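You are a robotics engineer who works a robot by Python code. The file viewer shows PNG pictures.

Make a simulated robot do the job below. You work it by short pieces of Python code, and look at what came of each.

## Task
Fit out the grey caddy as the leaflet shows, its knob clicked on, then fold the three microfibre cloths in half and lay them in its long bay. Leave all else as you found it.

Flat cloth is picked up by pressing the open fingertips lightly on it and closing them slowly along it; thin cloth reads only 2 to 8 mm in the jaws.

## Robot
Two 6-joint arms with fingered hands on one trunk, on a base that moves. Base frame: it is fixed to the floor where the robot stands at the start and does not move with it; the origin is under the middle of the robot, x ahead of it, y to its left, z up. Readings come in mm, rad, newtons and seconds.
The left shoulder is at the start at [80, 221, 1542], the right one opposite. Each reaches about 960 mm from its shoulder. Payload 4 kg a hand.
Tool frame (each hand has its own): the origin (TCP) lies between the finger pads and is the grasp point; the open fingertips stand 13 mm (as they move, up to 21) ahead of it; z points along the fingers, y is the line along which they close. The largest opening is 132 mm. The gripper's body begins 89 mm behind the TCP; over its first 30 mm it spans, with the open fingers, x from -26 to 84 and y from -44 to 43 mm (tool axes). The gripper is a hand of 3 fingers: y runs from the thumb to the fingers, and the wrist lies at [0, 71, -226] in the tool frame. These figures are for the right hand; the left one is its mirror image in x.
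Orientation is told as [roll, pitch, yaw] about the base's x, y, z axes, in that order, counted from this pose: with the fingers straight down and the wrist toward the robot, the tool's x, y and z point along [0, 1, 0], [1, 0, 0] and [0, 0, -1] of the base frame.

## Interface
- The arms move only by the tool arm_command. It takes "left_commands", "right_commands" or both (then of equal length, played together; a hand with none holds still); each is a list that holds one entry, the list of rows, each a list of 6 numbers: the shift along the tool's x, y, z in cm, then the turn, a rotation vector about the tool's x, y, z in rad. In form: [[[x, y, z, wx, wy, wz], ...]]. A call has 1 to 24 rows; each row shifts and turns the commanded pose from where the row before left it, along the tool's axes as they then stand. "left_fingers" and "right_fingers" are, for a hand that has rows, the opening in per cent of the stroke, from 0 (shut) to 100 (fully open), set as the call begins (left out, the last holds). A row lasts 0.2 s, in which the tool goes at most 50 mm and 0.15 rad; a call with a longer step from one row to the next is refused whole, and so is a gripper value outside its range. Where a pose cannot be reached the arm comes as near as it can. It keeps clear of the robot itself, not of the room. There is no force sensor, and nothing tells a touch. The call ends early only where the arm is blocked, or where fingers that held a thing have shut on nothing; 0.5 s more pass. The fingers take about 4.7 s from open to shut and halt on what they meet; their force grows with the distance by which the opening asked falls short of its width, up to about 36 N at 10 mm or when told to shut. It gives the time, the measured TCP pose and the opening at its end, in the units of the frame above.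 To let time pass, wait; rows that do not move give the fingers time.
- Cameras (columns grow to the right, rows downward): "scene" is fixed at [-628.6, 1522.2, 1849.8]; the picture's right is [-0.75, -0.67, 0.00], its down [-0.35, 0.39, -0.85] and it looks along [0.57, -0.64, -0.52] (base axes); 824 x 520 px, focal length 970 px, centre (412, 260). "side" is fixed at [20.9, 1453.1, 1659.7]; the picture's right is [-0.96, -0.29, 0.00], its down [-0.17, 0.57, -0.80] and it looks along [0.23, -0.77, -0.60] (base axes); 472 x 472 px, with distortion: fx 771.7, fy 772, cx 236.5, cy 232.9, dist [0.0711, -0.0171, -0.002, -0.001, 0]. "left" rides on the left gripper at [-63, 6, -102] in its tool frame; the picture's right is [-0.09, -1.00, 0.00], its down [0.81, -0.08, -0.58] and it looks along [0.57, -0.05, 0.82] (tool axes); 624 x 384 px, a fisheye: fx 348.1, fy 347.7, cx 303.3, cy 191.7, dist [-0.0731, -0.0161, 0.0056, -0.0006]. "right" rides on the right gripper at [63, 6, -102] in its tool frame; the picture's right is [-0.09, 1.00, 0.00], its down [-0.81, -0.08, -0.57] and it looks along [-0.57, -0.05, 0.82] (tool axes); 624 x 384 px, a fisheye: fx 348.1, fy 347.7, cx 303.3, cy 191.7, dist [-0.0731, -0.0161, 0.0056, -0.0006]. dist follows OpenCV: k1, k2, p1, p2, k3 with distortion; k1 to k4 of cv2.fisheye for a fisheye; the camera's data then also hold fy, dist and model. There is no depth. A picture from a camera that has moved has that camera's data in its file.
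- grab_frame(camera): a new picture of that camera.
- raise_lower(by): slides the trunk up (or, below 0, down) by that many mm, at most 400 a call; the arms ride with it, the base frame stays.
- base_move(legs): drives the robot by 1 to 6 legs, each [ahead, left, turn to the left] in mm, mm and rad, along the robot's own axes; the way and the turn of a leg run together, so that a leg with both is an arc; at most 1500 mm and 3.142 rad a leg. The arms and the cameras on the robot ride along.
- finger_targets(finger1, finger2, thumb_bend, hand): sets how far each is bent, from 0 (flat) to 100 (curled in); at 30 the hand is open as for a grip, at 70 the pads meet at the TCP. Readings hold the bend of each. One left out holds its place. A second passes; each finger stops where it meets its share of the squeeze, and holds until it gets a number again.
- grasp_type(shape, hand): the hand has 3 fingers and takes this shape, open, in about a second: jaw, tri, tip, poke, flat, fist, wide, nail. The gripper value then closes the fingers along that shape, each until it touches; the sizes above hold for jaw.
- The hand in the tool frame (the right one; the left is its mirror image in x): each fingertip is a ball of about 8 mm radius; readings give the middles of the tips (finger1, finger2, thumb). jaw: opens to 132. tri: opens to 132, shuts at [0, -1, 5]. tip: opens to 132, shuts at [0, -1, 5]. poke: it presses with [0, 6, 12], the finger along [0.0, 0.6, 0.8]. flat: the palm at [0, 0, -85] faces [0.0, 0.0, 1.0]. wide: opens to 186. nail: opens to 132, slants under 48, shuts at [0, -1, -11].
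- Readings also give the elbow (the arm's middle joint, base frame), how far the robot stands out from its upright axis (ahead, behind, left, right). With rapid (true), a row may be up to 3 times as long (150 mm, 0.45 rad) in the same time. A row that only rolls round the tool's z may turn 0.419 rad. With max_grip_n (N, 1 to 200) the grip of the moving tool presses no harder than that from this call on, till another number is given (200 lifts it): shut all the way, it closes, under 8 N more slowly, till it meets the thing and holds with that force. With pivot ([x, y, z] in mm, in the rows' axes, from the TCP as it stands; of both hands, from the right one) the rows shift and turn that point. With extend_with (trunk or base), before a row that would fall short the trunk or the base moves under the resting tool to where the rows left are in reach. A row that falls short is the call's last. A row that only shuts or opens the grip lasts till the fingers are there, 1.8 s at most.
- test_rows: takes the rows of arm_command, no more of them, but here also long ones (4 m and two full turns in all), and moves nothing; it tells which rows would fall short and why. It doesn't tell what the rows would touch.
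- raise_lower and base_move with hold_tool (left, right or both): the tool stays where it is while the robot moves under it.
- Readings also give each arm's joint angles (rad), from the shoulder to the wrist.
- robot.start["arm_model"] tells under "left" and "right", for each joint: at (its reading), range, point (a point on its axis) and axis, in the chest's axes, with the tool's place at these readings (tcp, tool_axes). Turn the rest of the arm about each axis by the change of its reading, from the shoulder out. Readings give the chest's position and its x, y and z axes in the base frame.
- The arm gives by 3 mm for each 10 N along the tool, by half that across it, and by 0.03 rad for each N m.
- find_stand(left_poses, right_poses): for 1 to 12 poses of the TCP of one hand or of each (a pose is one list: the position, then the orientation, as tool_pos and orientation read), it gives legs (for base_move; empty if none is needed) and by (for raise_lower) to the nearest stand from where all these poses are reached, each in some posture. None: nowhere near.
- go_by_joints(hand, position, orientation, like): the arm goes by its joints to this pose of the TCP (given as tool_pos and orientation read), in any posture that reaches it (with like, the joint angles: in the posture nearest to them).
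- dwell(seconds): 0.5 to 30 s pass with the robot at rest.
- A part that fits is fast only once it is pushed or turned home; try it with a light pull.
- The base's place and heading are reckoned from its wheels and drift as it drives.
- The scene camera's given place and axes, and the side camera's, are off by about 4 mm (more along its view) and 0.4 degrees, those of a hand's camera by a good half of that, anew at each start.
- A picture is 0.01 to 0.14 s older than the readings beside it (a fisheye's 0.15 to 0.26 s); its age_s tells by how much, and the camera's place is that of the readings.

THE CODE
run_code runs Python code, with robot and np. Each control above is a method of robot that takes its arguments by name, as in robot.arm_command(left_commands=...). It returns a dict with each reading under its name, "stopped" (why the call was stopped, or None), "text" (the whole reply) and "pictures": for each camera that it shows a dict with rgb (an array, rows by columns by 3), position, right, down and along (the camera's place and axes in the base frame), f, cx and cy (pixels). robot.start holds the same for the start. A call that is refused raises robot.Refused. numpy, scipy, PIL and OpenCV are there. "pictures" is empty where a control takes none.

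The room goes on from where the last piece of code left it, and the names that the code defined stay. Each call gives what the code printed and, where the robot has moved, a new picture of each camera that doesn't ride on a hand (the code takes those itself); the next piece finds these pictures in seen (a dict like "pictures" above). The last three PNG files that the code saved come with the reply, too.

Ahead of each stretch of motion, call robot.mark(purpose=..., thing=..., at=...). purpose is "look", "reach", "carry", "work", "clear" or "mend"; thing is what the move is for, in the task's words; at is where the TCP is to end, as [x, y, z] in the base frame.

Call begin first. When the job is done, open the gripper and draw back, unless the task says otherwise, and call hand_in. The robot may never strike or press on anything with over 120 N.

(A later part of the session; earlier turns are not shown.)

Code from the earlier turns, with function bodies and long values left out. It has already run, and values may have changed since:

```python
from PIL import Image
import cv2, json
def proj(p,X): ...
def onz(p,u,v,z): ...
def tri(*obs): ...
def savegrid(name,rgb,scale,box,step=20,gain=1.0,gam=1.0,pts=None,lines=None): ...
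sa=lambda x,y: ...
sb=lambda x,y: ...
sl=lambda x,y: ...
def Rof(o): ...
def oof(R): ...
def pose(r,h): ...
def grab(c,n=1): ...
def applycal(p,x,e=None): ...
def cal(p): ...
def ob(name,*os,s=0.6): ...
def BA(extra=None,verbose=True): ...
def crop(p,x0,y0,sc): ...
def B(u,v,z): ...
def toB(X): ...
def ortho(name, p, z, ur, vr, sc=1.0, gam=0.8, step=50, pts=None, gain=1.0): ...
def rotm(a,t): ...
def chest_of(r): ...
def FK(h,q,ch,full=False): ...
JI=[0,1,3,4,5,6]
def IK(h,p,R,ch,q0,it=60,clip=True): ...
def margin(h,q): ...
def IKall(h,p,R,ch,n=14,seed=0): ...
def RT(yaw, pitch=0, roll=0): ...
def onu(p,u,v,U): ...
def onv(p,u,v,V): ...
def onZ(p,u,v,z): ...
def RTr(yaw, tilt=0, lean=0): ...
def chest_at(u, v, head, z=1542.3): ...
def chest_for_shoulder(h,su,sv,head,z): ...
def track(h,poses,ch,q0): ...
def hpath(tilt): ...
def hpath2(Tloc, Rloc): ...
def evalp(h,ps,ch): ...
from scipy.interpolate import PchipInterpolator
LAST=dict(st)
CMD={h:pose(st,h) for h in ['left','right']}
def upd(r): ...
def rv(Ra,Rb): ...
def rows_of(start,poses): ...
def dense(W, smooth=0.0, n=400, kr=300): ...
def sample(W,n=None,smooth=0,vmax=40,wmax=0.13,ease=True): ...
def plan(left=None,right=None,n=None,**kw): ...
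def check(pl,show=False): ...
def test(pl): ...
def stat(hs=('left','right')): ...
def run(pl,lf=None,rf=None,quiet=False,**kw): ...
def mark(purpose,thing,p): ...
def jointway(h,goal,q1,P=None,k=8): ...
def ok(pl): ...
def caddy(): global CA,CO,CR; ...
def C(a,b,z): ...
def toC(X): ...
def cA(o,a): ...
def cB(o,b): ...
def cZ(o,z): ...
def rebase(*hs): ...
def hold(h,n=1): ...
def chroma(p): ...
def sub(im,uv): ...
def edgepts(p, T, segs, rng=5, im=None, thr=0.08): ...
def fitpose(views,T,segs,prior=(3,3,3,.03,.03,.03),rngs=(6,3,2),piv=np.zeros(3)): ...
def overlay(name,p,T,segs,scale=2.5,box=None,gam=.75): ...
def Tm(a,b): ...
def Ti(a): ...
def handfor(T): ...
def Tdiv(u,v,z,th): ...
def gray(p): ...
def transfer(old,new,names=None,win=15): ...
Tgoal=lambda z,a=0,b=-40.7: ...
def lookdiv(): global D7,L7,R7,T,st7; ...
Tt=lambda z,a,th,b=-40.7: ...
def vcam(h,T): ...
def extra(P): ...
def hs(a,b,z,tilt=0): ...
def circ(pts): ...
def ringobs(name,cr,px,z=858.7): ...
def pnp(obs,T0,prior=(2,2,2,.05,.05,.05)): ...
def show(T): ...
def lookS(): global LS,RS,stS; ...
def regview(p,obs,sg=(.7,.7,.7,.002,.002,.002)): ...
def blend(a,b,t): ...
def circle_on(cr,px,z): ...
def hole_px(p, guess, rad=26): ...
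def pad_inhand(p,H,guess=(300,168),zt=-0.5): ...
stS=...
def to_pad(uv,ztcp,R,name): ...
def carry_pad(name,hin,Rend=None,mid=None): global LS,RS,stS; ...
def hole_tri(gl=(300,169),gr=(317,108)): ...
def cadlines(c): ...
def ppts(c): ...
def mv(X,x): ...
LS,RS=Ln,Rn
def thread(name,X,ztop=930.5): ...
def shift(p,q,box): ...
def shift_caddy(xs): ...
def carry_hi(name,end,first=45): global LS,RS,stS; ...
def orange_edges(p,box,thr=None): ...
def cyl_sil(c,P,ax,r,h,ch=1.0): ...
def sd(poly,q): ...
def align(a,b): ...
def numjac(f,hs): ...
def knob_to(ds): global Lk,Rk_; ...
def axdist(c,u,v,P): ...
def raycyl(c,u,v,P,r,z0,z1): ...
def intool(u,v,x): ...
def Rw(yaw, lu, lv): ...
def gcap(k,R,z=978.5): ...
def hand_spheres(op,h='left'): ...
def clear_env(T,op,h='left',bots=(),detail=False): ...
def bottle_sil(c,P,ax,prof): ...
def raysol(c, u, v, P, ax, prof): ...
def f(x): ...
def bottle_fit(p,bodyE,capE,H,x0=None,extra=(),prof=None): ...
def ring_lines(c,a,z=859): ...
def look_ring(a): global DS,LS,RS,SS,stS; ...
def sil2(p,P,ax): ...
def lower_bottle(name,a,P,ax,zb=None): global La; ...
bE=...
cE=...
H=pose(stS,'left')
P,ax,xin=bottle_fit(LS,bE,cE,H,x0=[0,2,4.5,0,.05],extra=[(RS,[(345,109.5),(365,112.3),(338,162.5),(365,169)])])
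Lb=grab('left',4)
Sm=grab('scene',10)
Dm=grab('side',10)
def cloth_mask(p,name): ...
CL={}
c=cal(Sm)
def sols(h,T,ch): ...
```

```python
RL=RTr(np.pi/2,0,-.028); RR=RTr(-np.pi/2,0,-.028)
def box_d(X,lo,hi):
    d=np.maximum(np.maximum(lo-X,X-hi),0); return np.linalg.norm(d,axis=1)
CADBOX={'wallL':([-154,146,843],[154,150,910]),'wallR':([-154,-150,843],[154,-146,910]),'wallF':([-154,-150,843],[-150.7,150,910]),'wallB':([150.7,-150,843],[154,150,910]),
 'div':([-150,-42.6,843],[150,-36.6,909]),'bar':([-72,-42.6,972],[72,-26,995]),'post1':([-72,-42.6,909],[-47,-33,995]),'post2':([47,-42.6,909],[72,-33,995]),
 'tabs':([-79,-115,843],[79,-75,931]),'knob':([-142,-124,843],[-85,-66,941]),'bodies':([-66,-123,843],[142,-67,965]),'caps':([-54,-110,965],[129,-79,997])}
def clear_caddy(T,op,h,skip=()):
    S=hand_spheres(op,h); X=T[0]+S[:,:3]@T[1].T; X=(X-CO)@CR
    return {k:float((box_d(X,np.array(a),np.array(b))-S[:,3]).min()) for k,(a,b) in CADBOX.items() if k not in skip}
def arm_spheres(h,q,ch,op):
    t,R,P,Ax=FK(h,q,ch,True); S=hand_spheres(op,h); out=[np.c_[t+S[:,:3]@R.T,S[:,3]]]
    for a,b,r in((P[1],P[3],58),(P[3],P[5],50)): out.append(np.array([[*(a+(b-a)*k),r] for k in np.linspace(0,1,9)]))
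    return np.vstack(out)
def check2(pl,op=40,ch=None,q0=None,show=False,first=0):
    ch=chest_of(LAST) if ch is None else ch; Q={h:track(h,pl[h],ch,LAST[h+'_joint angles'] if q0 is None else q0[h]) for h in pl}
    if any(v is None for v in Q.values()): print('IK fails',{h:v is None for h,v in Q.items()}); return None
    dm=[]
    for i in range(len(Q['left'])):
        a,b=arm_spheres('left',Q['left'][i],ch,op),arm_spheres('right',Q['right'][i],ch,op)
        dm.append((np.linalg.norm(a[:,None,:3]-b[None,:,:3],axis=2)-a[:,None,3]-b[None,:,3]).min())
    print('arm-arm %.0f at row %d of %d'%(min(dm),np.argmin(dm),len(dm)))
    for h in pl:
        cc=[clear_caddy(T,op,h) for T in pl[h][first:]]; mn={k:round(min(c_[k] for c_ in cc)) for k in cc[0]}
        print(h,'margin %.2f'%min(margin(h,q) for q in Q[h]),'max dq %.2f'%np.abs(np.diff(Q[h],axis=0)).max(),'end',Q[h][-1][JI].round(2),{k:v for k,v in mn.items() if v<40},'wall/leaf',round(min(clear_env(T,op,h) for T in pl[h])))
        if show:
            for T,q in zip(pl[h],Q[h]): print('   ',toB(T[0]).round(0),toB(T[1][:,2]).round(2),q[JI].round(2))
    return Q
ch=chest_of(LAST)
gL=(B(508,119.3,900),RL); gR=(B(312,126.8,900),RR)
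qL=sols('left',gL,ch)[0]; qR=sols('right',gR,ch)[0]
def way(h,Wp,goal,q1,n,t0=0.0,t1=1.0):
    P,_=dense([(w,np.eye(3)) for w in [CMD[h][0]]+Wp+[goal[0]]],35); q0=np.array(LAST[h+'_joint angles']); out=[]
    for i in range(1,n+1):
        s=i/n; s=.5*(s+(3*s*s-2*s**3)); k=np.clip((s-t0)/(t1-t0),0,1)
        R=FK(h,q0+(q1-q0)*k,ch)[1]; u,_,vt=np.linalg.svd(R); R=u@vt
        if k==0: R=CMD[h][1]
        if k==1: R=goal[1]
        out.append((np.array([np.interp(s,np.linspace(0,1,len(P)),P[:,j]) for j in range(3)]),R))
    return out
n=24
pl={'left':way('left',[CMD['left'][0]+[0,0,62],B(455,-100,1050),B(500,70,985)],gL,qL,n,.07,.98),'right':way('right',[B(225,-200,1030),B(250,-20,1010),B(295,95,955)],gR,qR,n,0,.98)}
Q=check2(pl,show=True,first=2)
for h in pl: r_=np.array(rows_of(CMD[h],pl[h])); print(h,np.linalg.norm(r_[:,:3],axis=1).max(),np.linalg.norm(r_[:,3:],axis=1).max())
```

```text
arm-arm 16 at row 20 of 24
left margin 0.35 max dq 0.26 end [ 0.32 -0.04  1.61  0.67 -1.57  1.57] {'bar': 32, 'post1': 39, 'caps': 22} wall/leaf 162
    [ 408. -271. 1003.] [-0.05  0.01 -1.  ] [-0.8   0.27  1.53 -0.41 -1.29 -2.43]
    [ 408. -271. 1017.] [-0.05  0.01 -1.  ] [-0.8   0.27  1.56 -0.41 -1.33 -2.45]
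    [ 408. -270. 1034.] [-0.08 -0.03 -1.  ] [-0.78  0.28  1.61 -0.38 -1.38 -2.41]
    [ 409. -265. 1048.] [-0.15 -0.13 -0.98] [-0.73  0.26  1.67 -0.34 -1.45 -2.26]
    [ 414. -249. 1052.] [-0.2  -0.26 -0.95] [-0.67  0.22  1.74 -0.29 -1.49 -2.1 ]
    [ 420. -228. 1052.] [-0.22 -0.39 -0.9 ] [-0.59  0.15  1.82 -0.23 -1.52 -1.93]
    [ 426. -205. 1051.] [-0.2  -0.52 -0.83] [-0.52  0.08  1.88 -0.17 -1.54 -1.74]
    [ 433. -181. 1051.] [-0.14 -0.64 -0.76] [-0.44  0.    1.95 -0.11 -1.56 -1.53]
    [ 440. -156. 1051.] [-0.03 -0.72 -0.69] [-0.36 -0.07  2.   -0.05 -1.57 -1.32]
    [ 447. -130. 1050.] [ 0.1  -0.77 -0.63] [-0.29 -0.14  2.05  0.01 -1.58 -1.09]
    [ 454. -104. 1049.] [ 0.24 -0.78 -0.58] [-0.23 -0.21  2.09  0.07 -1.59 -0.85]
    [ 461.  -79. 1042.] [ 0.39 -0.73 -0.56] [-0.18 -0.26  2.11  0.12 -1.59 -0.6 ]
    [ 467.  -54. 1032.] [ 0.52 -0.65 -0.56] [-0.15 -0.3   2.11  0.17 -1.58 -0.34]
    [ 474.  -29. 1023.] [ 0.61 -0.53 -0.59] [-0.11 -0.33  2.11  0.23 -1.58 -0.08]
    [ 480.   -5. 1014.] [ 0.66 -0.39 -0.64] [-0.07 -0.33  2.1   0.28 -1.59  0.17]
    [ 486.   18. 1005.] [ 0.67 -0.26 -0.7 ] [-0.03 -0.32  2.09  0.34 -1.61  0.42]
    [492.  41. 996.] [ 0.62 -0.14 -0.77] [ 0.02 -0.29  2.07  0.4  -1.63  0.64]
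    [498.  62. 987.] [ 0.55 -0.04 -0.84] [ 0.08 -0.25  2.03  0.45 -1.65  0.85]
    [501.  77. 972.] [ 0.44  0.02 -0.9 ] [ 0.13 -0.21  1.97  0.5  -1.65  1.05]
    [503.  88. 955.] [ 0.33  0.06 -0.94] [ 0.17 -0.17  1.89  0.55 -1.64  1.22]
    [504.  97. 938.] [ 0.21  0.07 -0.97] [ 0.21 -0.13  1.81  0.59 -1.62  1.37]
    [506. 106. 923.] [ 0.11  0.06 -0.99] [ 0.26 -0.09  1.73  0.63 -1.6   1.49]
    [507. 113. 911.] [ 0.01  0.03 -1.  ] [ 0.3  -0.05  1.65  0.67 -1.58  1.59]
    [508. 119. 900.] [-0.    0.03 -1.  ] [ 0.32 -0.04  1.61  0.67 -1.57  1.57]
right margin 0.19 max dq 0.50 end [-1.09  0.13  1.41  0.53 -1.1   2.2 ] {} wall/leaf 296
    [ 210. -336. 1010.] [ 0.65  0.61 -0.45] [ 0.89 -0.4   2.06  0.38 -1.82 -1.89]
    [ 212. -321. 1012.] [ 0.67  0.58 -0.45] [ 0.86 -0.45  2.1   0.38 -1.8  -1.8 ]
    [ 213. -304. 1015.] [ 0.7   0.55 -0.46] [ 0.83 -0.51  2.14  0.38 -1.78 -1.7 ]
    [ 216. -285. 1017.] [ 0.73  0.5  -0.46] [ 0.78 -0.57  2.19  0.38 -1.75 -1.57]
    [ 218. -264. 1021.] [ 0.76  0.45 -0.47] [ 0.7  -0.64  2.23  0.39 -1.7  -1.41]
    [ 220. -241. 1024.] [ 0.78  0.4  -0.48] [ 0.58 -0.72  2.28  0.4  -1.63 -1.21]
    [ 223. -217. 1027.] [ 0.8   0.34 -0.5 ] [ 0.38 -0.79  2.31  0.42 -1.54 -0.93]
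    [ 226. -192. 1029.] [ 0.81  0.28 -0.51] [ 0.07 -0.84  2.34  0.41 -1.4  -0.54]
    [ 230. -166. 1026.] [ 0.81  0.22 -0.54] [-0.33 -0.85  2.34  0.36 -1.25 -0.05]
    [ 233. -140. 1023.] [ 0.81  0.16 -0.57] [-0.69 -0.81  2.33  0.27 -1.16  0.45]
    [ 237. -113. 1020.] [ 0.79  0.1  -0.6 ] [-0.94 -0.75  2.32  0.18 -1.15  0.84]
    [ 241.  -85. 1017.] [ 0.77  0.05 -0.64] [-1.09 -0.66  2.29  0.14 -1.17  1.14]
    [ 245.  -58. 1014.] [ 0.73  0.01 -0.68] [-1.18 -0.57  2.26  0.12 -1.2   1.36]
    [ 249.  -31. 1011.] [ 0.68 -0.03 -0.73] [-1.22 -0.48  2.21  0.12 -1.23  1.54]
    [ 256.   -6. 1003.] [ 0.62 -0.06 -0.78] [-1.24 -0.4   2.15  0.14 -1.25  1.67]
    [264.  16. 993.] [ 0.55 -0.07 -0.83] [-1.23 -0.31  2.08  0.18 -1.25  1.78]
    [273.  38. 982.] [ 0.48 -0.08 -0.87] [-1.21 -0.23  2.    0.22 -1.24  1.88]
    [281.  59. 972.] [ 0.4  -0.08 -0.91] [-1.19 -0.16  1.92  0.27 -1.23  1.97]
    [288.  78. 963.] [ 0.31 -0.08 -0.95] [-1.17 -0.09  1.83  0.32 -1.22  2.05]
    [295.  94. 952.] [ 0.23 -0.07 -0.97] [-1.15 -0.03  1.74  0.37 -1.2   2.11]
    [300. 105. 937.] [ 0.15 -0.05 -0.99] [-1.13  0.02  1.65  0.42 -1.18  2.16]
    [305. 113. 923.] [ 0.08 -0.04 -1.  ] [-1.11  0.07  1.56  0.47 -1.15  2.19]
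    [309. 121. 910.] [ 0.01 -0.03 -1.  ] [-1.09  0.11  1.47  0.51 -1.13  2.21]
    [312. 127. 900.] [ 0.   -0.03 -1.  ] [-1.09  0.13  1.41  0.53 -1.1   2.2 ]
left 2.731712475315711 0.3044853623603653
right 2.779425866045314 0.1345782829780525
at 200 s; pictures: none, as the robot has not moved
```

```python
pl={'left':way('left',[CMD['left'][0]+[0,0,62],B(490,-110,1050),B(560,50,1010),B(530,115,950)],gL,qL,n,.06,.93),'right':way('right',[B(262,-220,1020),B(285,-60,1000),B(298,75,950)],gR,qR,n,0,.97)}
Q=check2(pl,show=True,first=2)
for h in pl: r_=np.array(rows_of(CMD[h],pl[h])); print(h,np.linalg.norm(r_[:,:3],axis=1).max(),np.linalg.norm(r_[:,3:],axis=1).max())
print(robot.test_rows(**{h+'_commands':[rows_of(CMD[h],ps)] for h,ps in pl.items()})['text'])
```

```text
arm-arm 22 at row 23 of 24
left margin 0.29 max dq 0.28 end [ 0.32 -0.04  1.61  0.67 -1.57  1.57] {'bar': 32, 'caps': 25} wall/leaf 148
    [ 408. -271. 1004.] [-0.05  0.01 -1.  ] [-0.8   0.27  1.53 -0.41 -1.29 -2.43]
    [ 408. -271. 1020.] [-0.05  0.01 -1.  ] [-0.8   0.27  1.57 -0.4  -1.33 -2.45]
    [ 408. -270. 1037.] [-0.11 -0.06 -0.99] [-0.77  0.28  1.62 -0.37 -1.4  -2.36]
    [ 412. -263. 1050.] [-0.17 -0.17 -0.97] [-0.71  0.26  1.69 -0.32 -1.46 -2.21]
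    [ 421. -245. 1052.] [-0.21 -0.3  -0.93] [-0.64  0.21  1.75 -0.26 -1.5  -2.05]
    [ 432. -223. 1052.] [-0.22 -0.44 -0.87] [-0.55  0.15  1.81 -0.2  -1.52 -1.87]
    [ 444. -200. 1051.] [-0.18 -0.57 -0.8 ] [-0.46  0.09  1.87 -0.14 -1.54 -1.68]
    [ 456. -176. 1051.] [-0.1  -0.68 -0.73] [-0.38  0.02  1.91 -0.07 -1.56 -1.47]
    [ 469. -151. 1051.] [ 0.02 -0.75 -0.66] [-0.3  -0.04  1.95 -0.01 -1.57 -1.24]
    [ 482. -125. 1050.] [ 0.17 -0.78 -0.6 ] [-0.23 -0.09  1.99  0.05 -1.59 -1.  ]
    [ 495.  -99. 1047.] [ 0.32 -0.76 -0.57] [-0.17 -0.14  2.01  0.11 -1.61 -0.75]
    [ 507.  -72. 1041.] [ 0.47 -0.69 -0.56] [-0.12 -0.18  2.02  0.16 -1.62 -0.48]
    [ 518.  -46. 1034.] [ 0.58 -0.57 -0.58] [-0.08 -0.19  2.03  0.22 -1.63 -0.21]
    [ 530.  -19. 1027.] [ 0.65 -0.44 -0.62] [-0.04 -0.19  2.02  0.27 -1.65  0.07]
    [ 541.    6. 1021.] [ 0.67 -0.29 -0.68] [ 0.   -0.17  2.    0.33 -1.68  0.34]
    [ 552.   31. 1015.] [ 0.63 -0.16 -0.76] [ 0.05 -0.13  1.97  0.39 -1.71  0.6 ]
    [ 556.   54. 1005.] [ 0.55 -0.05 -0.83] [ 0.1  -0.09  1.93  0.45 -1.72  0.84]
    [550.  73. 989.] [ 0.44  0.02 -0.9 ] [ 0.14 -0.08  1.89  0.51 -1.71  1.07]
    [542.  90. 973.] [ 0.31  0.06 -0.95] [ 0.19 -0.06  1.84  0.56 -1.7   1.27]
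    [534. 105. 959.] [ 0.18  0.07 -0.98] [ 0.25 -0.04  1.78  0.61 -1.68  1.44]
    [527. 114. 943.] [ 0.05  0.04 -1.  ] [ 0.29 -0.01  1.71  0.66 -1.66  1.59]
    [520. 117. 927.] [-0.    0.03 -1.  ] [ 0.31 -0.02  1.66  0.67 -1.62  1.62]
    [513. 118. 912.] [-0.    0.03 -1.  ] [ 0.32 -0.03  1.63  0.67 -1.59  1.59]
    [508. 119. 900.] [-0.    0.03 -1.  ] [ 0.32 -0.04  1.61  0.67 -1.57  1.57]
right margin 0.19 max dq 0.38 end [-1.09  0.13  1.41  0.53 -1.1   2.2 ] {} wall/leaf 296
    [ 213. -337. 1009.] [ 0.65  0.61 -0.45] [ 0.88 -0.39  2.05  0.38 -1.81 -1.88]
    [ 219. -323. 1010.] [ 0.67  0.58 -0.45] [ 0.84 -0.43  2.08  0.38 -1.79 -1.78]
    [ 225. -308. 1012.] [ 0.7   0.55 -0.46] [ 0.78 -0.48  2.12  0.39 -1.77 -1.65]
    [ 233. -291. 1013.] [ 0.73  0.5  -0.46] [ 0.71 -0.54  2.16  0.39 -1.73 -1.5 ]
    [ 241. -271. 1015.] [ 0.76  0.45 -0.47] [ 0.61 -0.59  2.19  0.4  -1.68 -1.32]
    [ 249. -251. 1017.] [ 0.78  0.4  -0.48] [ 0.47 -0.64  2.22  0.41 -1.62 -1.09]
    [ 258. -229. 1019.] [ 0.8   0.34 -0.5 ] [ 0.28 -0.68  2.25  0.41 -1.54 -0.81]
    [ 264. -205. 1018.] [ 0.81  0.28 -0.52] [ 0.05 -0.71  2.27  0.41 -1.44 -0.49]
    [ 268. -180. 1015.] [ 0.81  0.21 -0.54] [-0.21 -0.72  2.27  0.38 -1.34 -0.13]
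    [ 271. -154. 1012.] [ 0.81  0.15 -0.57] [-0.48 -0.71  2.27  0.34 -1.26  0.25]
    [ 275. -128. 1008.] [ 0.79  0.1  -0.6 ] [-0.69 -0.66  2.25  0.28 -1.22  0.6 ]
    [ 279. -101. 1005.] [ 0.76  0.05 -0.64] [-0.85 -0.6   2.23  0.24 -1.22  0.9 ]
    [ 283.  -75. 1002.] [ 0.72  0.   -0.69] [-0.96 -0.52  2.2   0.22 -1.23  1.15]
    [286. -49. 996.] [ 0.67 -0.03 -0.74] [-1.03 -0.45  2.15  0.22 -1.24  1.35]
    [288. -24. 987.] [ 0.61 -0.06 -0.79] [-1.08 -0.37  2.09  0.23 -1.24  1.52]
    [291.  -0. 978.] [ 0.54 -0.07 -0.84] [-1.1  -0.3   2.03  0.25 -1.23  1.67]
    [293.  23. 969.] [ 0.47 -0.08 -0.88] [-1.12 -0.23  1.96  0.28 -1.23  1.8 ]
    [295.  45. 961.] [ 0.38 -0.08 -0.92] [-1.12 -0.16  1.89  0.32 -1.22  1.91]
    [297.  65. 953.] [ 0.3  -0.07 -0.95] [-1.12 -0.1   1.81  0.35 -1.21  2.01]
    [300.  82. 942.] [ 0.21 -0.06 -0.98] [-1.11 -0.04  1.73  0.4  -1.2   2.08]
    [304.  96. 930.] [ 0.13 -0.05 -0.99] [-1.1   0.02  1.63  0.45 -1.17  2.14]
    [307. 108. 918.] [ 0.05 -0.04 -1.  ] [-1.08  0.07  1.54  0.49 -1.15  2.18]
    [310. 118. 908.] [ 0.   -0.03 -1.  ] [-1.08  0.11  1.46  0.52 -1.13  2.21]
    [312. 127. 900.] [ 0.   -0.03 -1.  ] [-1.09  0.13  1.41  0.53 -1.1   2.2 ]
left 2.9646941774483793 0.31835753908844483
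right 2.7049153164011637 0.13617580474328467
right hand would fall short: row 2, 3, 4, 5, 6, 7, 8, 9, 10, 11, 12, 13, 14, 15, 16, 17, 18, 19, 20, 21, 22, 23, 24 (row 2: the arm would meet the robot's body; short by 11.0 mm and 0.052 rad; the last pose is in reach with the trunk moved by -250.0 mm; with extend_with the robot looks for a place from which the rows are in reach)
left fingertips at the last pose, as now bent (base frame): [[446.0, 304.0, 895.0], [423.0, 296.0, 894.0], [453.0, 246.0, 894.0]]
right fingertips at the last pose, as now bent (base frame): [[279.0, 192.0, 894.0], [256.0, 184.0, 894.0], [247.0, 250.0, 893.0]]
at 200 s; pictures: scene, side
```

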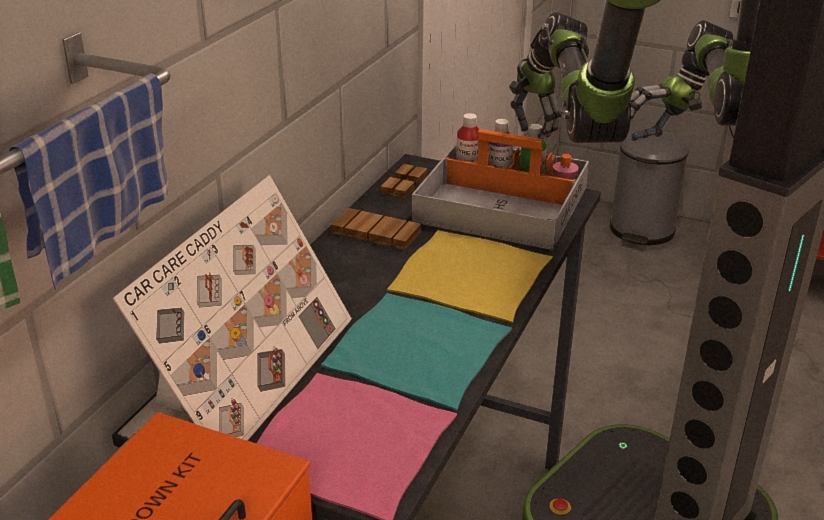

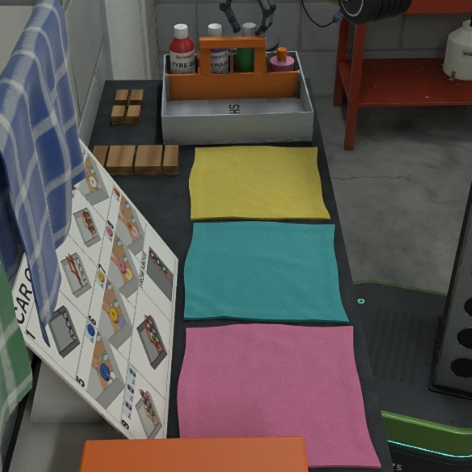

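```python
def jpath(h,mids,goal,q1,n,t0=0.,t1=1.):
    q0=np.array(LAST[h+'_joint angles']); ks=[0]+[m[0] for m in mids]+[1]; qs=[q0]+[np.insert(np.array(m[1],float),2,0) for m in mids]+[q1]
    f=PchipInterpolator(ks,qs); out=[]; e0=CMD[h][0]-FK(h,q0,ch)[0]
    for i in range(1,n+1):
        s=i/n; s=.5*(s+(3*s*s-2*s**3)); k=np.clip((s-t0)/(t1-t0),0,1)
        p,R=FK(h,f(k),ch); u,_,vt=np.linalg.svd(R); R=u@vt
        out.append(CMD[h] if k==0 else goal if k==1 else (p+e0*(1-k),R))
    return out
pl['right']=jpath('right',[(.25,[.55,-.27,2.05,.42,-1.85,-1.0]),(.5,[-.1,-.22,2.08,.45,-1.8,0.1]),(.75,[-.8,-.14,1.9,.5,-1.5,1.25])],gR,qR,n)
Q=check2(pl,first=2)
for T,q in zip(pl['right'],Q['right']): print('   ',toB(T[0]).round(0),toB(T[1][:,2]).round(2),q[JI].round(2))
for h in pl: r_=np.array(rows_of(CMD[h],pl[h])); print(h,np.linalg.norm(r_[:,:3],axis=1).max(),np.linalg.norm(r_[:,3:],axis=1).max())
print(robot.test_rows(**{h+'_commands':[rows_of(CMD[h],ps)] for h,ps in pl.items()})['text'])
```

```text
arm-arm 22 at row 23 of 24
left margin 0.29 max dq 0.28 end [ 0.32 -0.04  1.61  0.67 -1.57  1.57] {'bar': 32, 'caps': 25} wall/leaf 148
right margin 0.16 max dq 0.24 end [-1.09  0.13  1.41  0.53 -1.1   2.2 ] {'wallL': 35, 'bar': 12, 'post1': 12, 'caps': 10} wall/leaf 296
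    [ 219. -353. 1011.] [ 0.65  0.61 -0.45] [ 0.88 -0.35  2.02  0.38 -1.83 -1.87]
    [ 231. -359. 1015.] [ 0.68  0.58 -0.45] [ 0.85 -0.33  2.03  0.39 -1.84 -1.77]
    [ 246. -364. 1019.] [ 0.71  0.54 -0.45] [ 0.81 -0.32  2.03  0.4  -1.84 -1.65]
    [ 263. -368. 1023.] [ 0.73  0.5  -0.46] [ 0.76 -0.31  2.03  0.4  -1.84 -1.51]
    [ 283. -369. 1027.] [ 0.76  0.46 -0.47] [ 0.7  -0.29  2.04  0.41 -1.85 -1.36]
    [ 303. -368. 1031.] [ 0.77  0.41 -0.48] [ 0.63 -0.28  2.04  0.41 -1.85 -1.19]
    [ 324. -363. 1033.] [ 0.79  0.36 -0.5 ] [ 0.55 -0.27  2.05  0.42 -1.85 -1.  ]
    [ 346. -351. 1035.] [ 0.79  0.32 -0.53] [ 0.45 -0.25  2.05  0.43 -1.85 -0.8 ]
    [ 367. -330. 1036.] [ 0.78  0.28 -0.56] [ 0.33 -0.24  2.06  0.43 -1.84 -0.59]
    [ 386. -301. 1037.] [ 0.77  0.24 -0.59] [ 0.19 -0.24  2.07  0.44 -1.83 -0.36]
    [ 400. -267. 1037.] [ 0.75  0.21 -0.63] [ 0.04 -0.23  2.07  0.44 -1.82 -0.13]
    [ 409. -230. 1036.] [ 0.72  0.18 -0.67] [-0.1  -0.22  2.08  0.45 -1.8   0.1 ]
    [ 412. -187. 1031.] [ 0.69  0.15 -0.71] [-0.25 -0.2   2.07  0.46 -1.77  0.34]
    [ 407. -138. 1020.] [ 0.65  0.12 -0.75] [-0.41 -0.19  2.04  0.47 -1.71  0.58]
    [ 394.  -90. 1005.] [ 0.59  0.1  -0.8 ] [-0.57 -0.18  1.99  0.48 -1.64  0.82]
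    [377. -48. 989.] [ 0.53  0.07 -0.85] [-0.7  -0.16  1.95  0.49 -1.57  1.05]
    [360. -18. 975.] [ 0.46  0.04 -0.89] [-0.8  -0.14  1.9   0.5  -1.5   1.25]
    [347.   7. 961.] [ 0.39  0.01 -0.92] [-0.87 -0.11  1.84  0.51 -1.43  1.44]
    [336.  32. 947.] [ 0.31 -0.01 -0.95] [-0.94 -0.07  1.77  0.51 -1.37  1.61]
    [326.  56. 934.] [ 0.24 -0.03 -0.97] [-0.99 -0.03  1.69  0.52 -1.31  1.77]
    [319.  79. 923.] [ 0.17 -0.03 -0.99] [-1.03  0.02  1.61  0.52 -1.24  1.9 ]
    [314.  98. 913.] [ 0.1  -0.04 -0.99] [-1.06  0.06  1.54  0.52 -1.19  2.02]
    [312. 114. 906.] [ 0.05 -0.03 -1.  ] [-1.08  0.1   1.47  0.52 -1.14  2.12]
    [312. 127. 900.] [ 0.   -0.03 -1.  ] [-1.09  0.13  1.41  0.53 -1.1   2.2 ]
left 2.9646941774483793 0.31835753908844483
right 5.228568499748087 0.14231282621504945
every row is in reach
left fingertips at the last pose, as now bent (base frame): [[446.0, 304.0, 895.0], [423.0, 296.0, 894.0], [453.0, 246.0, 894.0]]
right fingertips at the last pose, as now bent (base frame): [[278.0, 192.0, 895.0], [256.0, 184.0, 895.0], [247.0, 250.0, 894.0]]
at 200 s; pictures: scene, side
```

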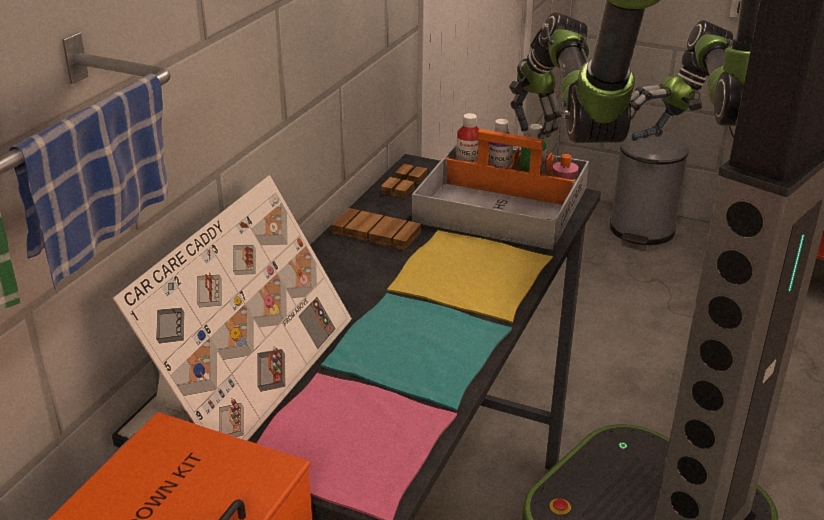

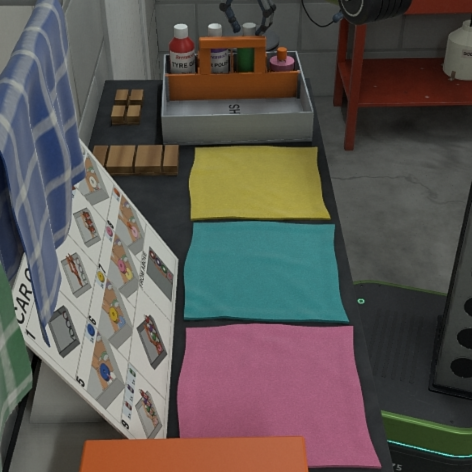

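```python
pl['right']=jpath('right',[(.25,[.52,-.36,2.12,.42,-1.72,-1.0]),(.5,[-.1,-.40,2.22,.45,-1.6,0.1]),(.75,[-.78,-.25,2.02,.5,-1.42,1.25])],gR,qR,n)
Q=check2(pl,first=2)
print([toB(T[0]).round(0).tolist() for T in pl['right'][::2]])
for h in pl: r_=np.array(rows_of(CMD[h],pl[h])); print(h,np.linalg.norm(r_[:,:3],axis=1).max(),np.linalg.norm(r_[:,3:],axis=1).max())
print(robot.test_rows(**{h+'_commands':[rows_of(CMD[h],ps)] for h,ps in pl.items()})['text'])
print([round(min(clear_caddy(T,40,'right').values())) for T in pl['right']])
print([round(min(clear_caddy(T,40,'left').values())) for T in pl['left']])
dm=[]
for i in range(n):
    a,b=arm_spheres('left',Q['left'][i],ch,40),arm_spheres('right',Q['right'][i],ch,40); dm.append(round((np.linalg.norm(a[:,None,:3]-b[None,:,:3],axis=2)-a[:,None,3]-b[None,:,3]).min()))
print(dm)
```

```text
arm-arm 22 at row 23 of 24
left margin 0.29 max dq 0.28 end [ 0.32 -0.04  1.61  0.67 -1.57  1.57] {'bar': 32, 'caps': 25} wall/leaf 148
right margin 0.19 max dq 0.24 end [-1.09  0.13  1.41  0.53 -1.1   2.2 ] {'wallL': 37, 'bar': 29, 'post1': 29, 'caps': 36} wall/leaf 296
[[219.0, -351.0, 1011.0], [247.0, -356.0, 1018.0], [283.0, -356.0, 1027.0], [323.0, -348.0, 1039.0], [358.0, -316.0, 1051.0], [376.0, -259.0, 1057.0], [378.0, -193.0, 1047.0], [367.0, -108.0, 1020.0], [345.0, -37.0, 990.0], [328.0, 17.0, 958.0], [316.0, 70.0, 928.0], [312.0, 112.0, 907.0]]
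left 2.9646941774483793 0.31835753908844483
right 4.636825957406861 0.14048435202782866
every row is in reach
left fingertips at the last pose, as now bent (base frame): [[446.0, 304.0, 895.0], [423.0, 296.0, 894.0], [453.0, 246.0, 894.0]]
right fingertips at the last pose, as now bent (base frame): [[279.0, 192.0, 895.0], [256.0, 184.0, 895.0], [247.0, 250.0, 894.0]]
[103, 98, 91, 83, 78, 75, 75, 70, 49, 38, 36, 29, 32, 42, 62, 74, 61, 53, 37, 41, 56, 73, 89, 101]
[-8, 8, 25, 35, 36, 34, 32, 42, 61, 80, 95, 96, 89, 85, 83, 86, 89, 89, 91, 93, 94, 90, 85, 81]
[129, 123, 115, 109, 111, 118, 127, 137, 141, 143, 148, 141, 119, 106, 112, 109, 103, 95, 92, 80, 66, 50, 34, 22]
at 200 s; pictures: scene, side
```

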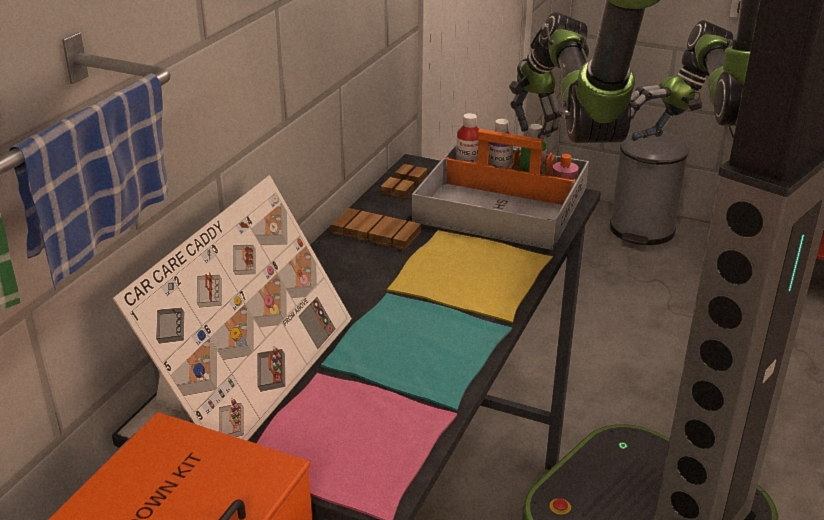

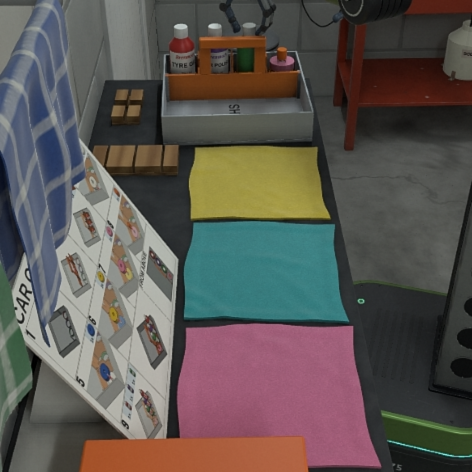

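```python
mark('reach','yellow cloth',B(508,119.3,858)); r=run(pl,lf=31,rf=31,rapid=True)
La=grab('left',4); Ra=grab('right',4)
def both(La,Ra,ptsf=None,name='a.png',sc=1.9):
    a=Image.new('RGB',(int(624*sc),int(384*sc)*2))
    for i,p in enumerate([La,Ra]):
        savegrid('t.png',p['rgb'],sc,(0,0,624,384),gam=.75,step=40,pts=None if ptsf is None else [proj(cal(p),X) for X in ptsf if (X-p['position'])@np.array(p['along'])>10]); a.paste(Image.open('t.png'),(0,int(384*sc)*i))
    a.save(name); import os; os.remove('t.png')
both(La,Ra,[B(u,v,846) for u,v in CL['yellow'][::25]])
```

```text
left at [507.2 119.4 899.6] err [-0.8  0.1 -0.4] rot err [-0.     0.004  0.001] open 40.5 q [ 0.32 -0.05  1.62  0.67 -1.57  1.58]
right at [312.7 126.8 898.2] err [ 0.7 -0.  -1.8] rot err [-0.005 -0.004 -0.002] open 40.8 q [-1.1   0.13  1.41  0.52 -1.09  2.21]
t 206.4 chest [2.1, 1.4, 1542.3] stopped None
at 206 s; pictures: scene, side, a.png
```

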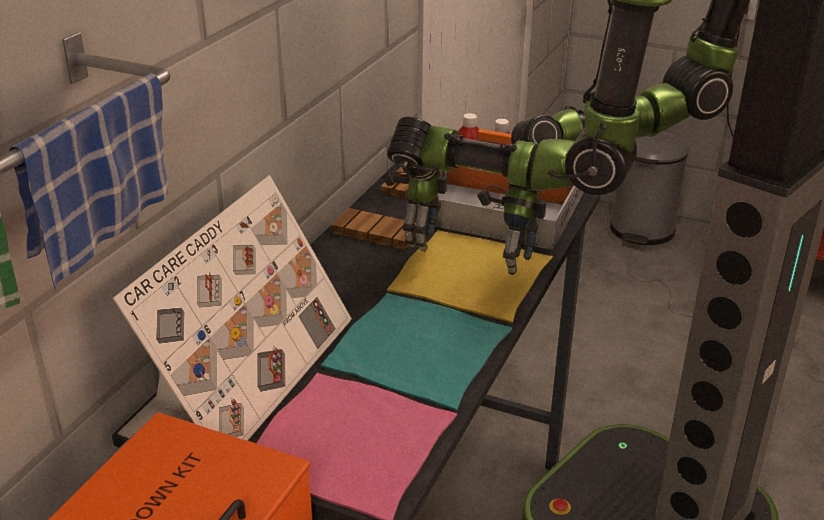

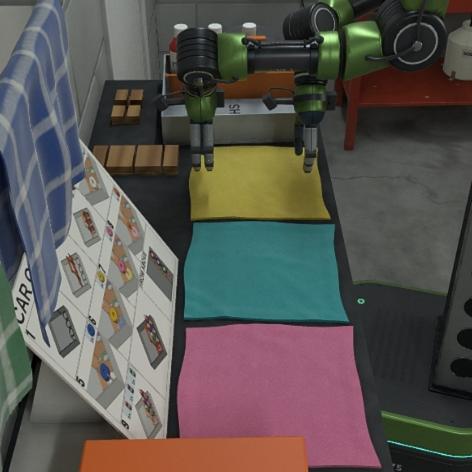

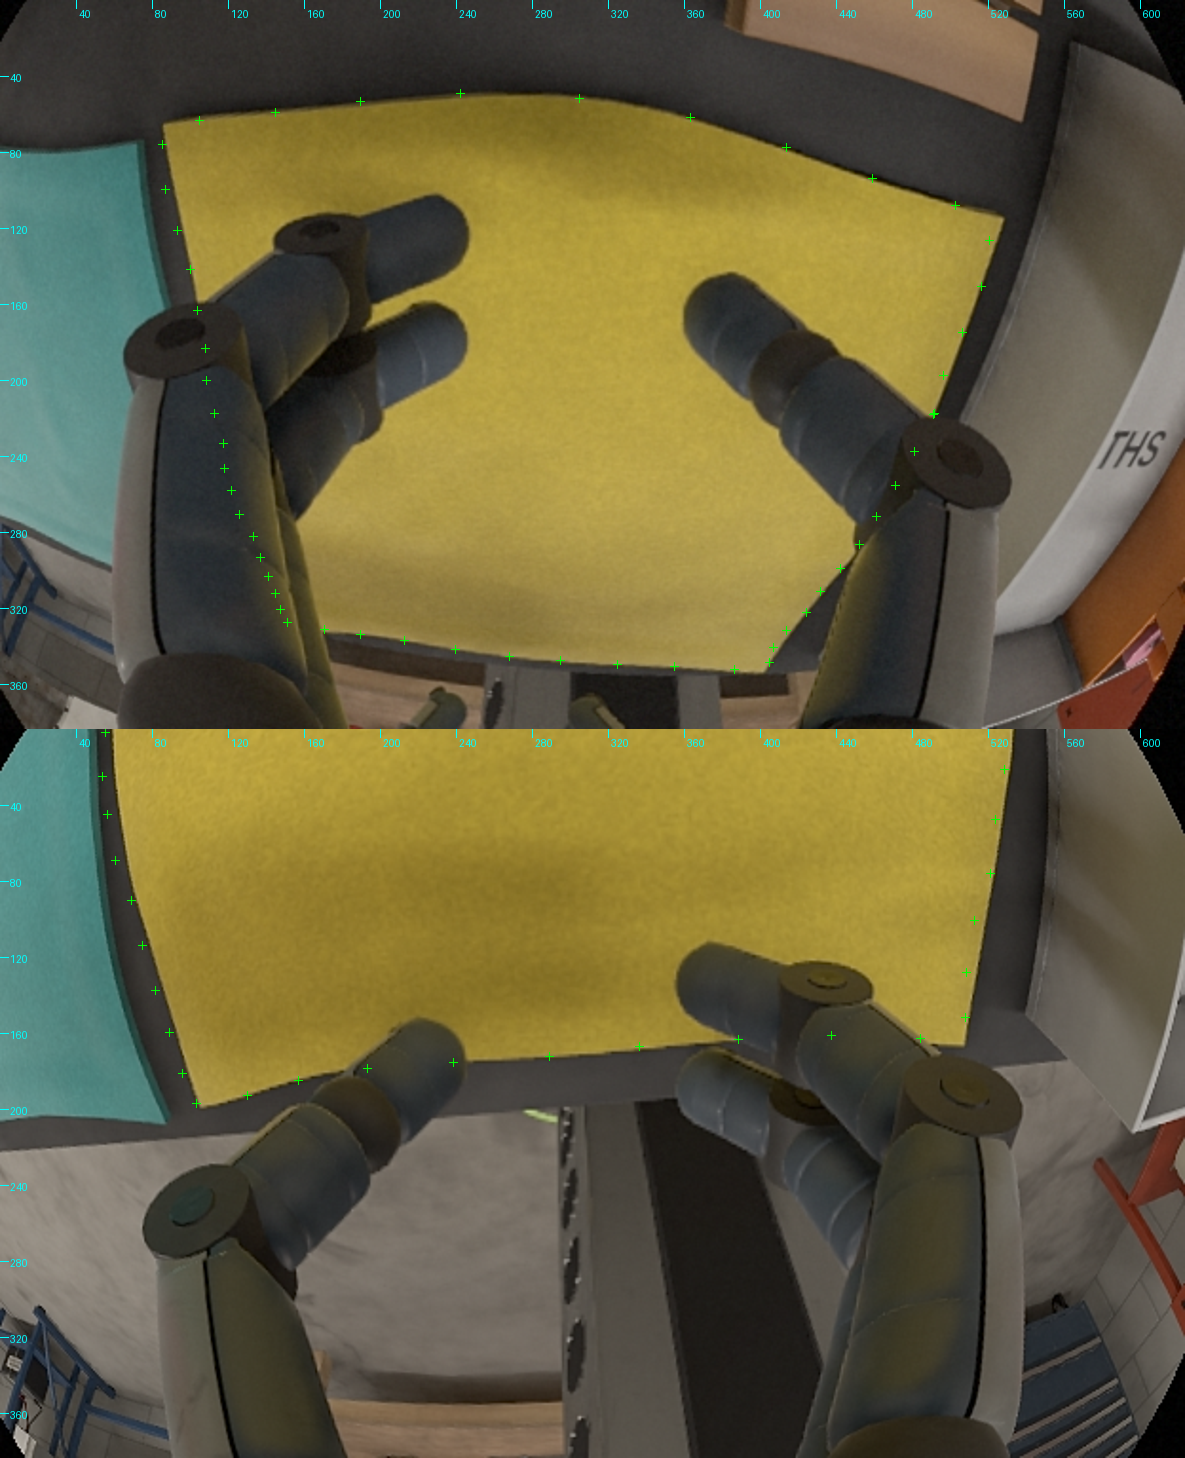

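```python
X,e=tri((cal(La),402,353),(cal(Ra),508,166)); print(toB(X).round(1),e)
print([toB(onz(cal(La),u,v,847)).round(1) for u,v in[(86,65),(528,114),(97,130),(507,170)]],[toB(onz(cal(Ra),u,v,847)).round(1) for u,v in[(105,199),(508,166),(75,100),(517,100)]])
pl=plan(left=[(B(508.5,118.3,857.3),RL)],right=[(B(311.5,125.6,858.6),RR)],vmax=18)
pl={h:ps[:-1]+[blend(ps[-2],ps[-1],.75),ps[-1]] for h,ps in pl.items()}
mark('reach','yellow cloth',pl['left'][-1][0]); run(pl); print(LAST['left_fingertips'],LAST['right_fingertips'])
La=grab('left',4); Ra=grab('right',4); both(La,Ra)
```

```text
[275.1   0.6 846.5] [0.7, 0.7]
[array([530.5, 243.4, 847. ]), array([527.4,  -3.8, 847. ]), array([489.7, 240.9, 847. ]), array([489.3,  -2.8, 847. ])] [array([279.2, 248.5, 847. ]), array([275.1,   0. , 847. ]), array([345.2, 244.3, 847. ]), array([318.8,   2.1, 847. ])]
left at [507.9 118.4 857.3] err [-0.6  0.1  0. ] rot err [-0.002  0.004  0.001] open 40.5 q [ 0.31 -0.03  1.47  0.68 -1.47  1.5 ]
right at [312.4 125.7 858.2] err [ 0.9  0.1 -0.4] rot err [-0.005 -0.004 -0.   ] open 40.8 q [-1.09  0.15  1.27  0.55 -0.99  2.14]
t 207.7 chest [2.0, 1.5, 1542.4] stopped None
[[-11.7, 28.4, 5.0], [12.2, 27.9, 5.5], [0.4, -28.7, 3.7]] [[12.0, 27.7, 5.2], [-11.7, 27.2, 5.2], [-0.4, -29.4, 3.6]]
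at 208 s; pictures: scene, side, a.png
```

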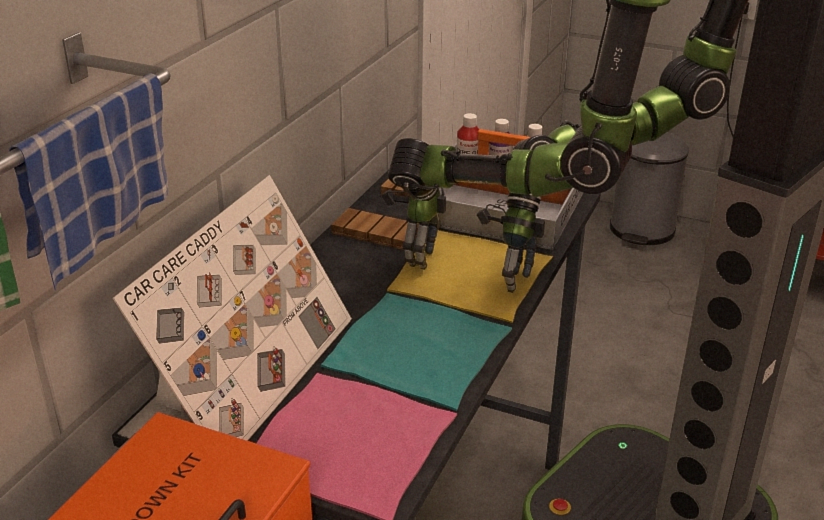

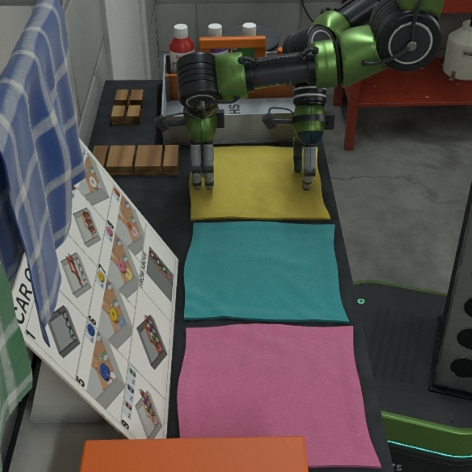

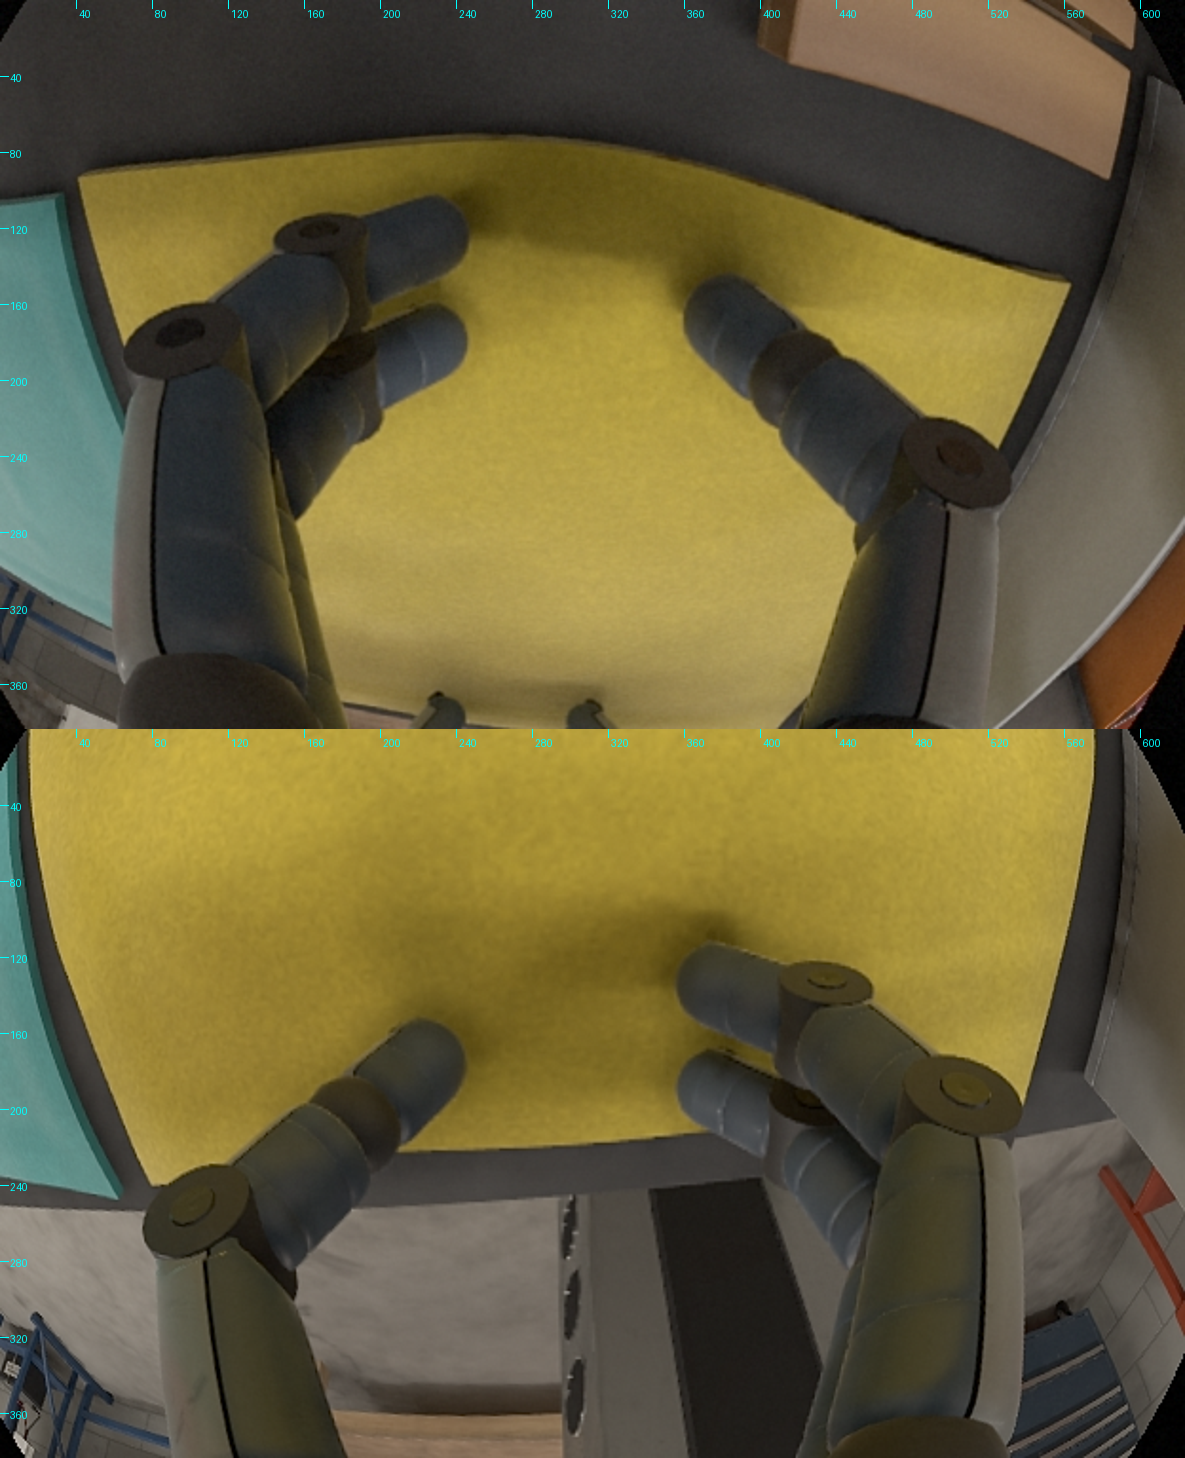

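```python
pl={h:[(CMD[h][0]+[0,0,-d],CMD[h][1]) for d in ((1.0,)*8 if h=='left' else (.6,)*8)] for h in('left','right')}
mark('work','yellow cloth',pl['left'][-1][0]); run(pl,lf=0,rf=0,max_grip_n=20); print(LAST['left_fingertips'],LAST['right_fingertips'])
La=grab('left',4); Ra=grab('right',4); both(La,Ra)
```

```text
left at [508.  118.5 855.7] err [-0.5  0.2 -0.6] rot err [-0.     0.003  0.001] open 11.5 q [ 0.31 -0.03  1.47  0.68 -1.47  1.5 ]
right at [313.  125.  857.3] err [ 1.5 -0.6 -0.7] rot err [-0.003 -0.005 -0.002] open 2.5 q [-1.09  0.15  1.27  0.56 -0.98  2.13]
t 211.7 chest [2.1, 1.4, 1542.3] stopped None
[[-11.9, 3.1, 1.8], [12.2, 2.1, 1.9], [-0.1, -13.9, 0.7]] [[11.5, 1.9, 3.9], [-12.3, 1.8, 4.8], [-0.2, -13.6, 3.0]]
at 212 s; pictures: scene, side, a.png
```

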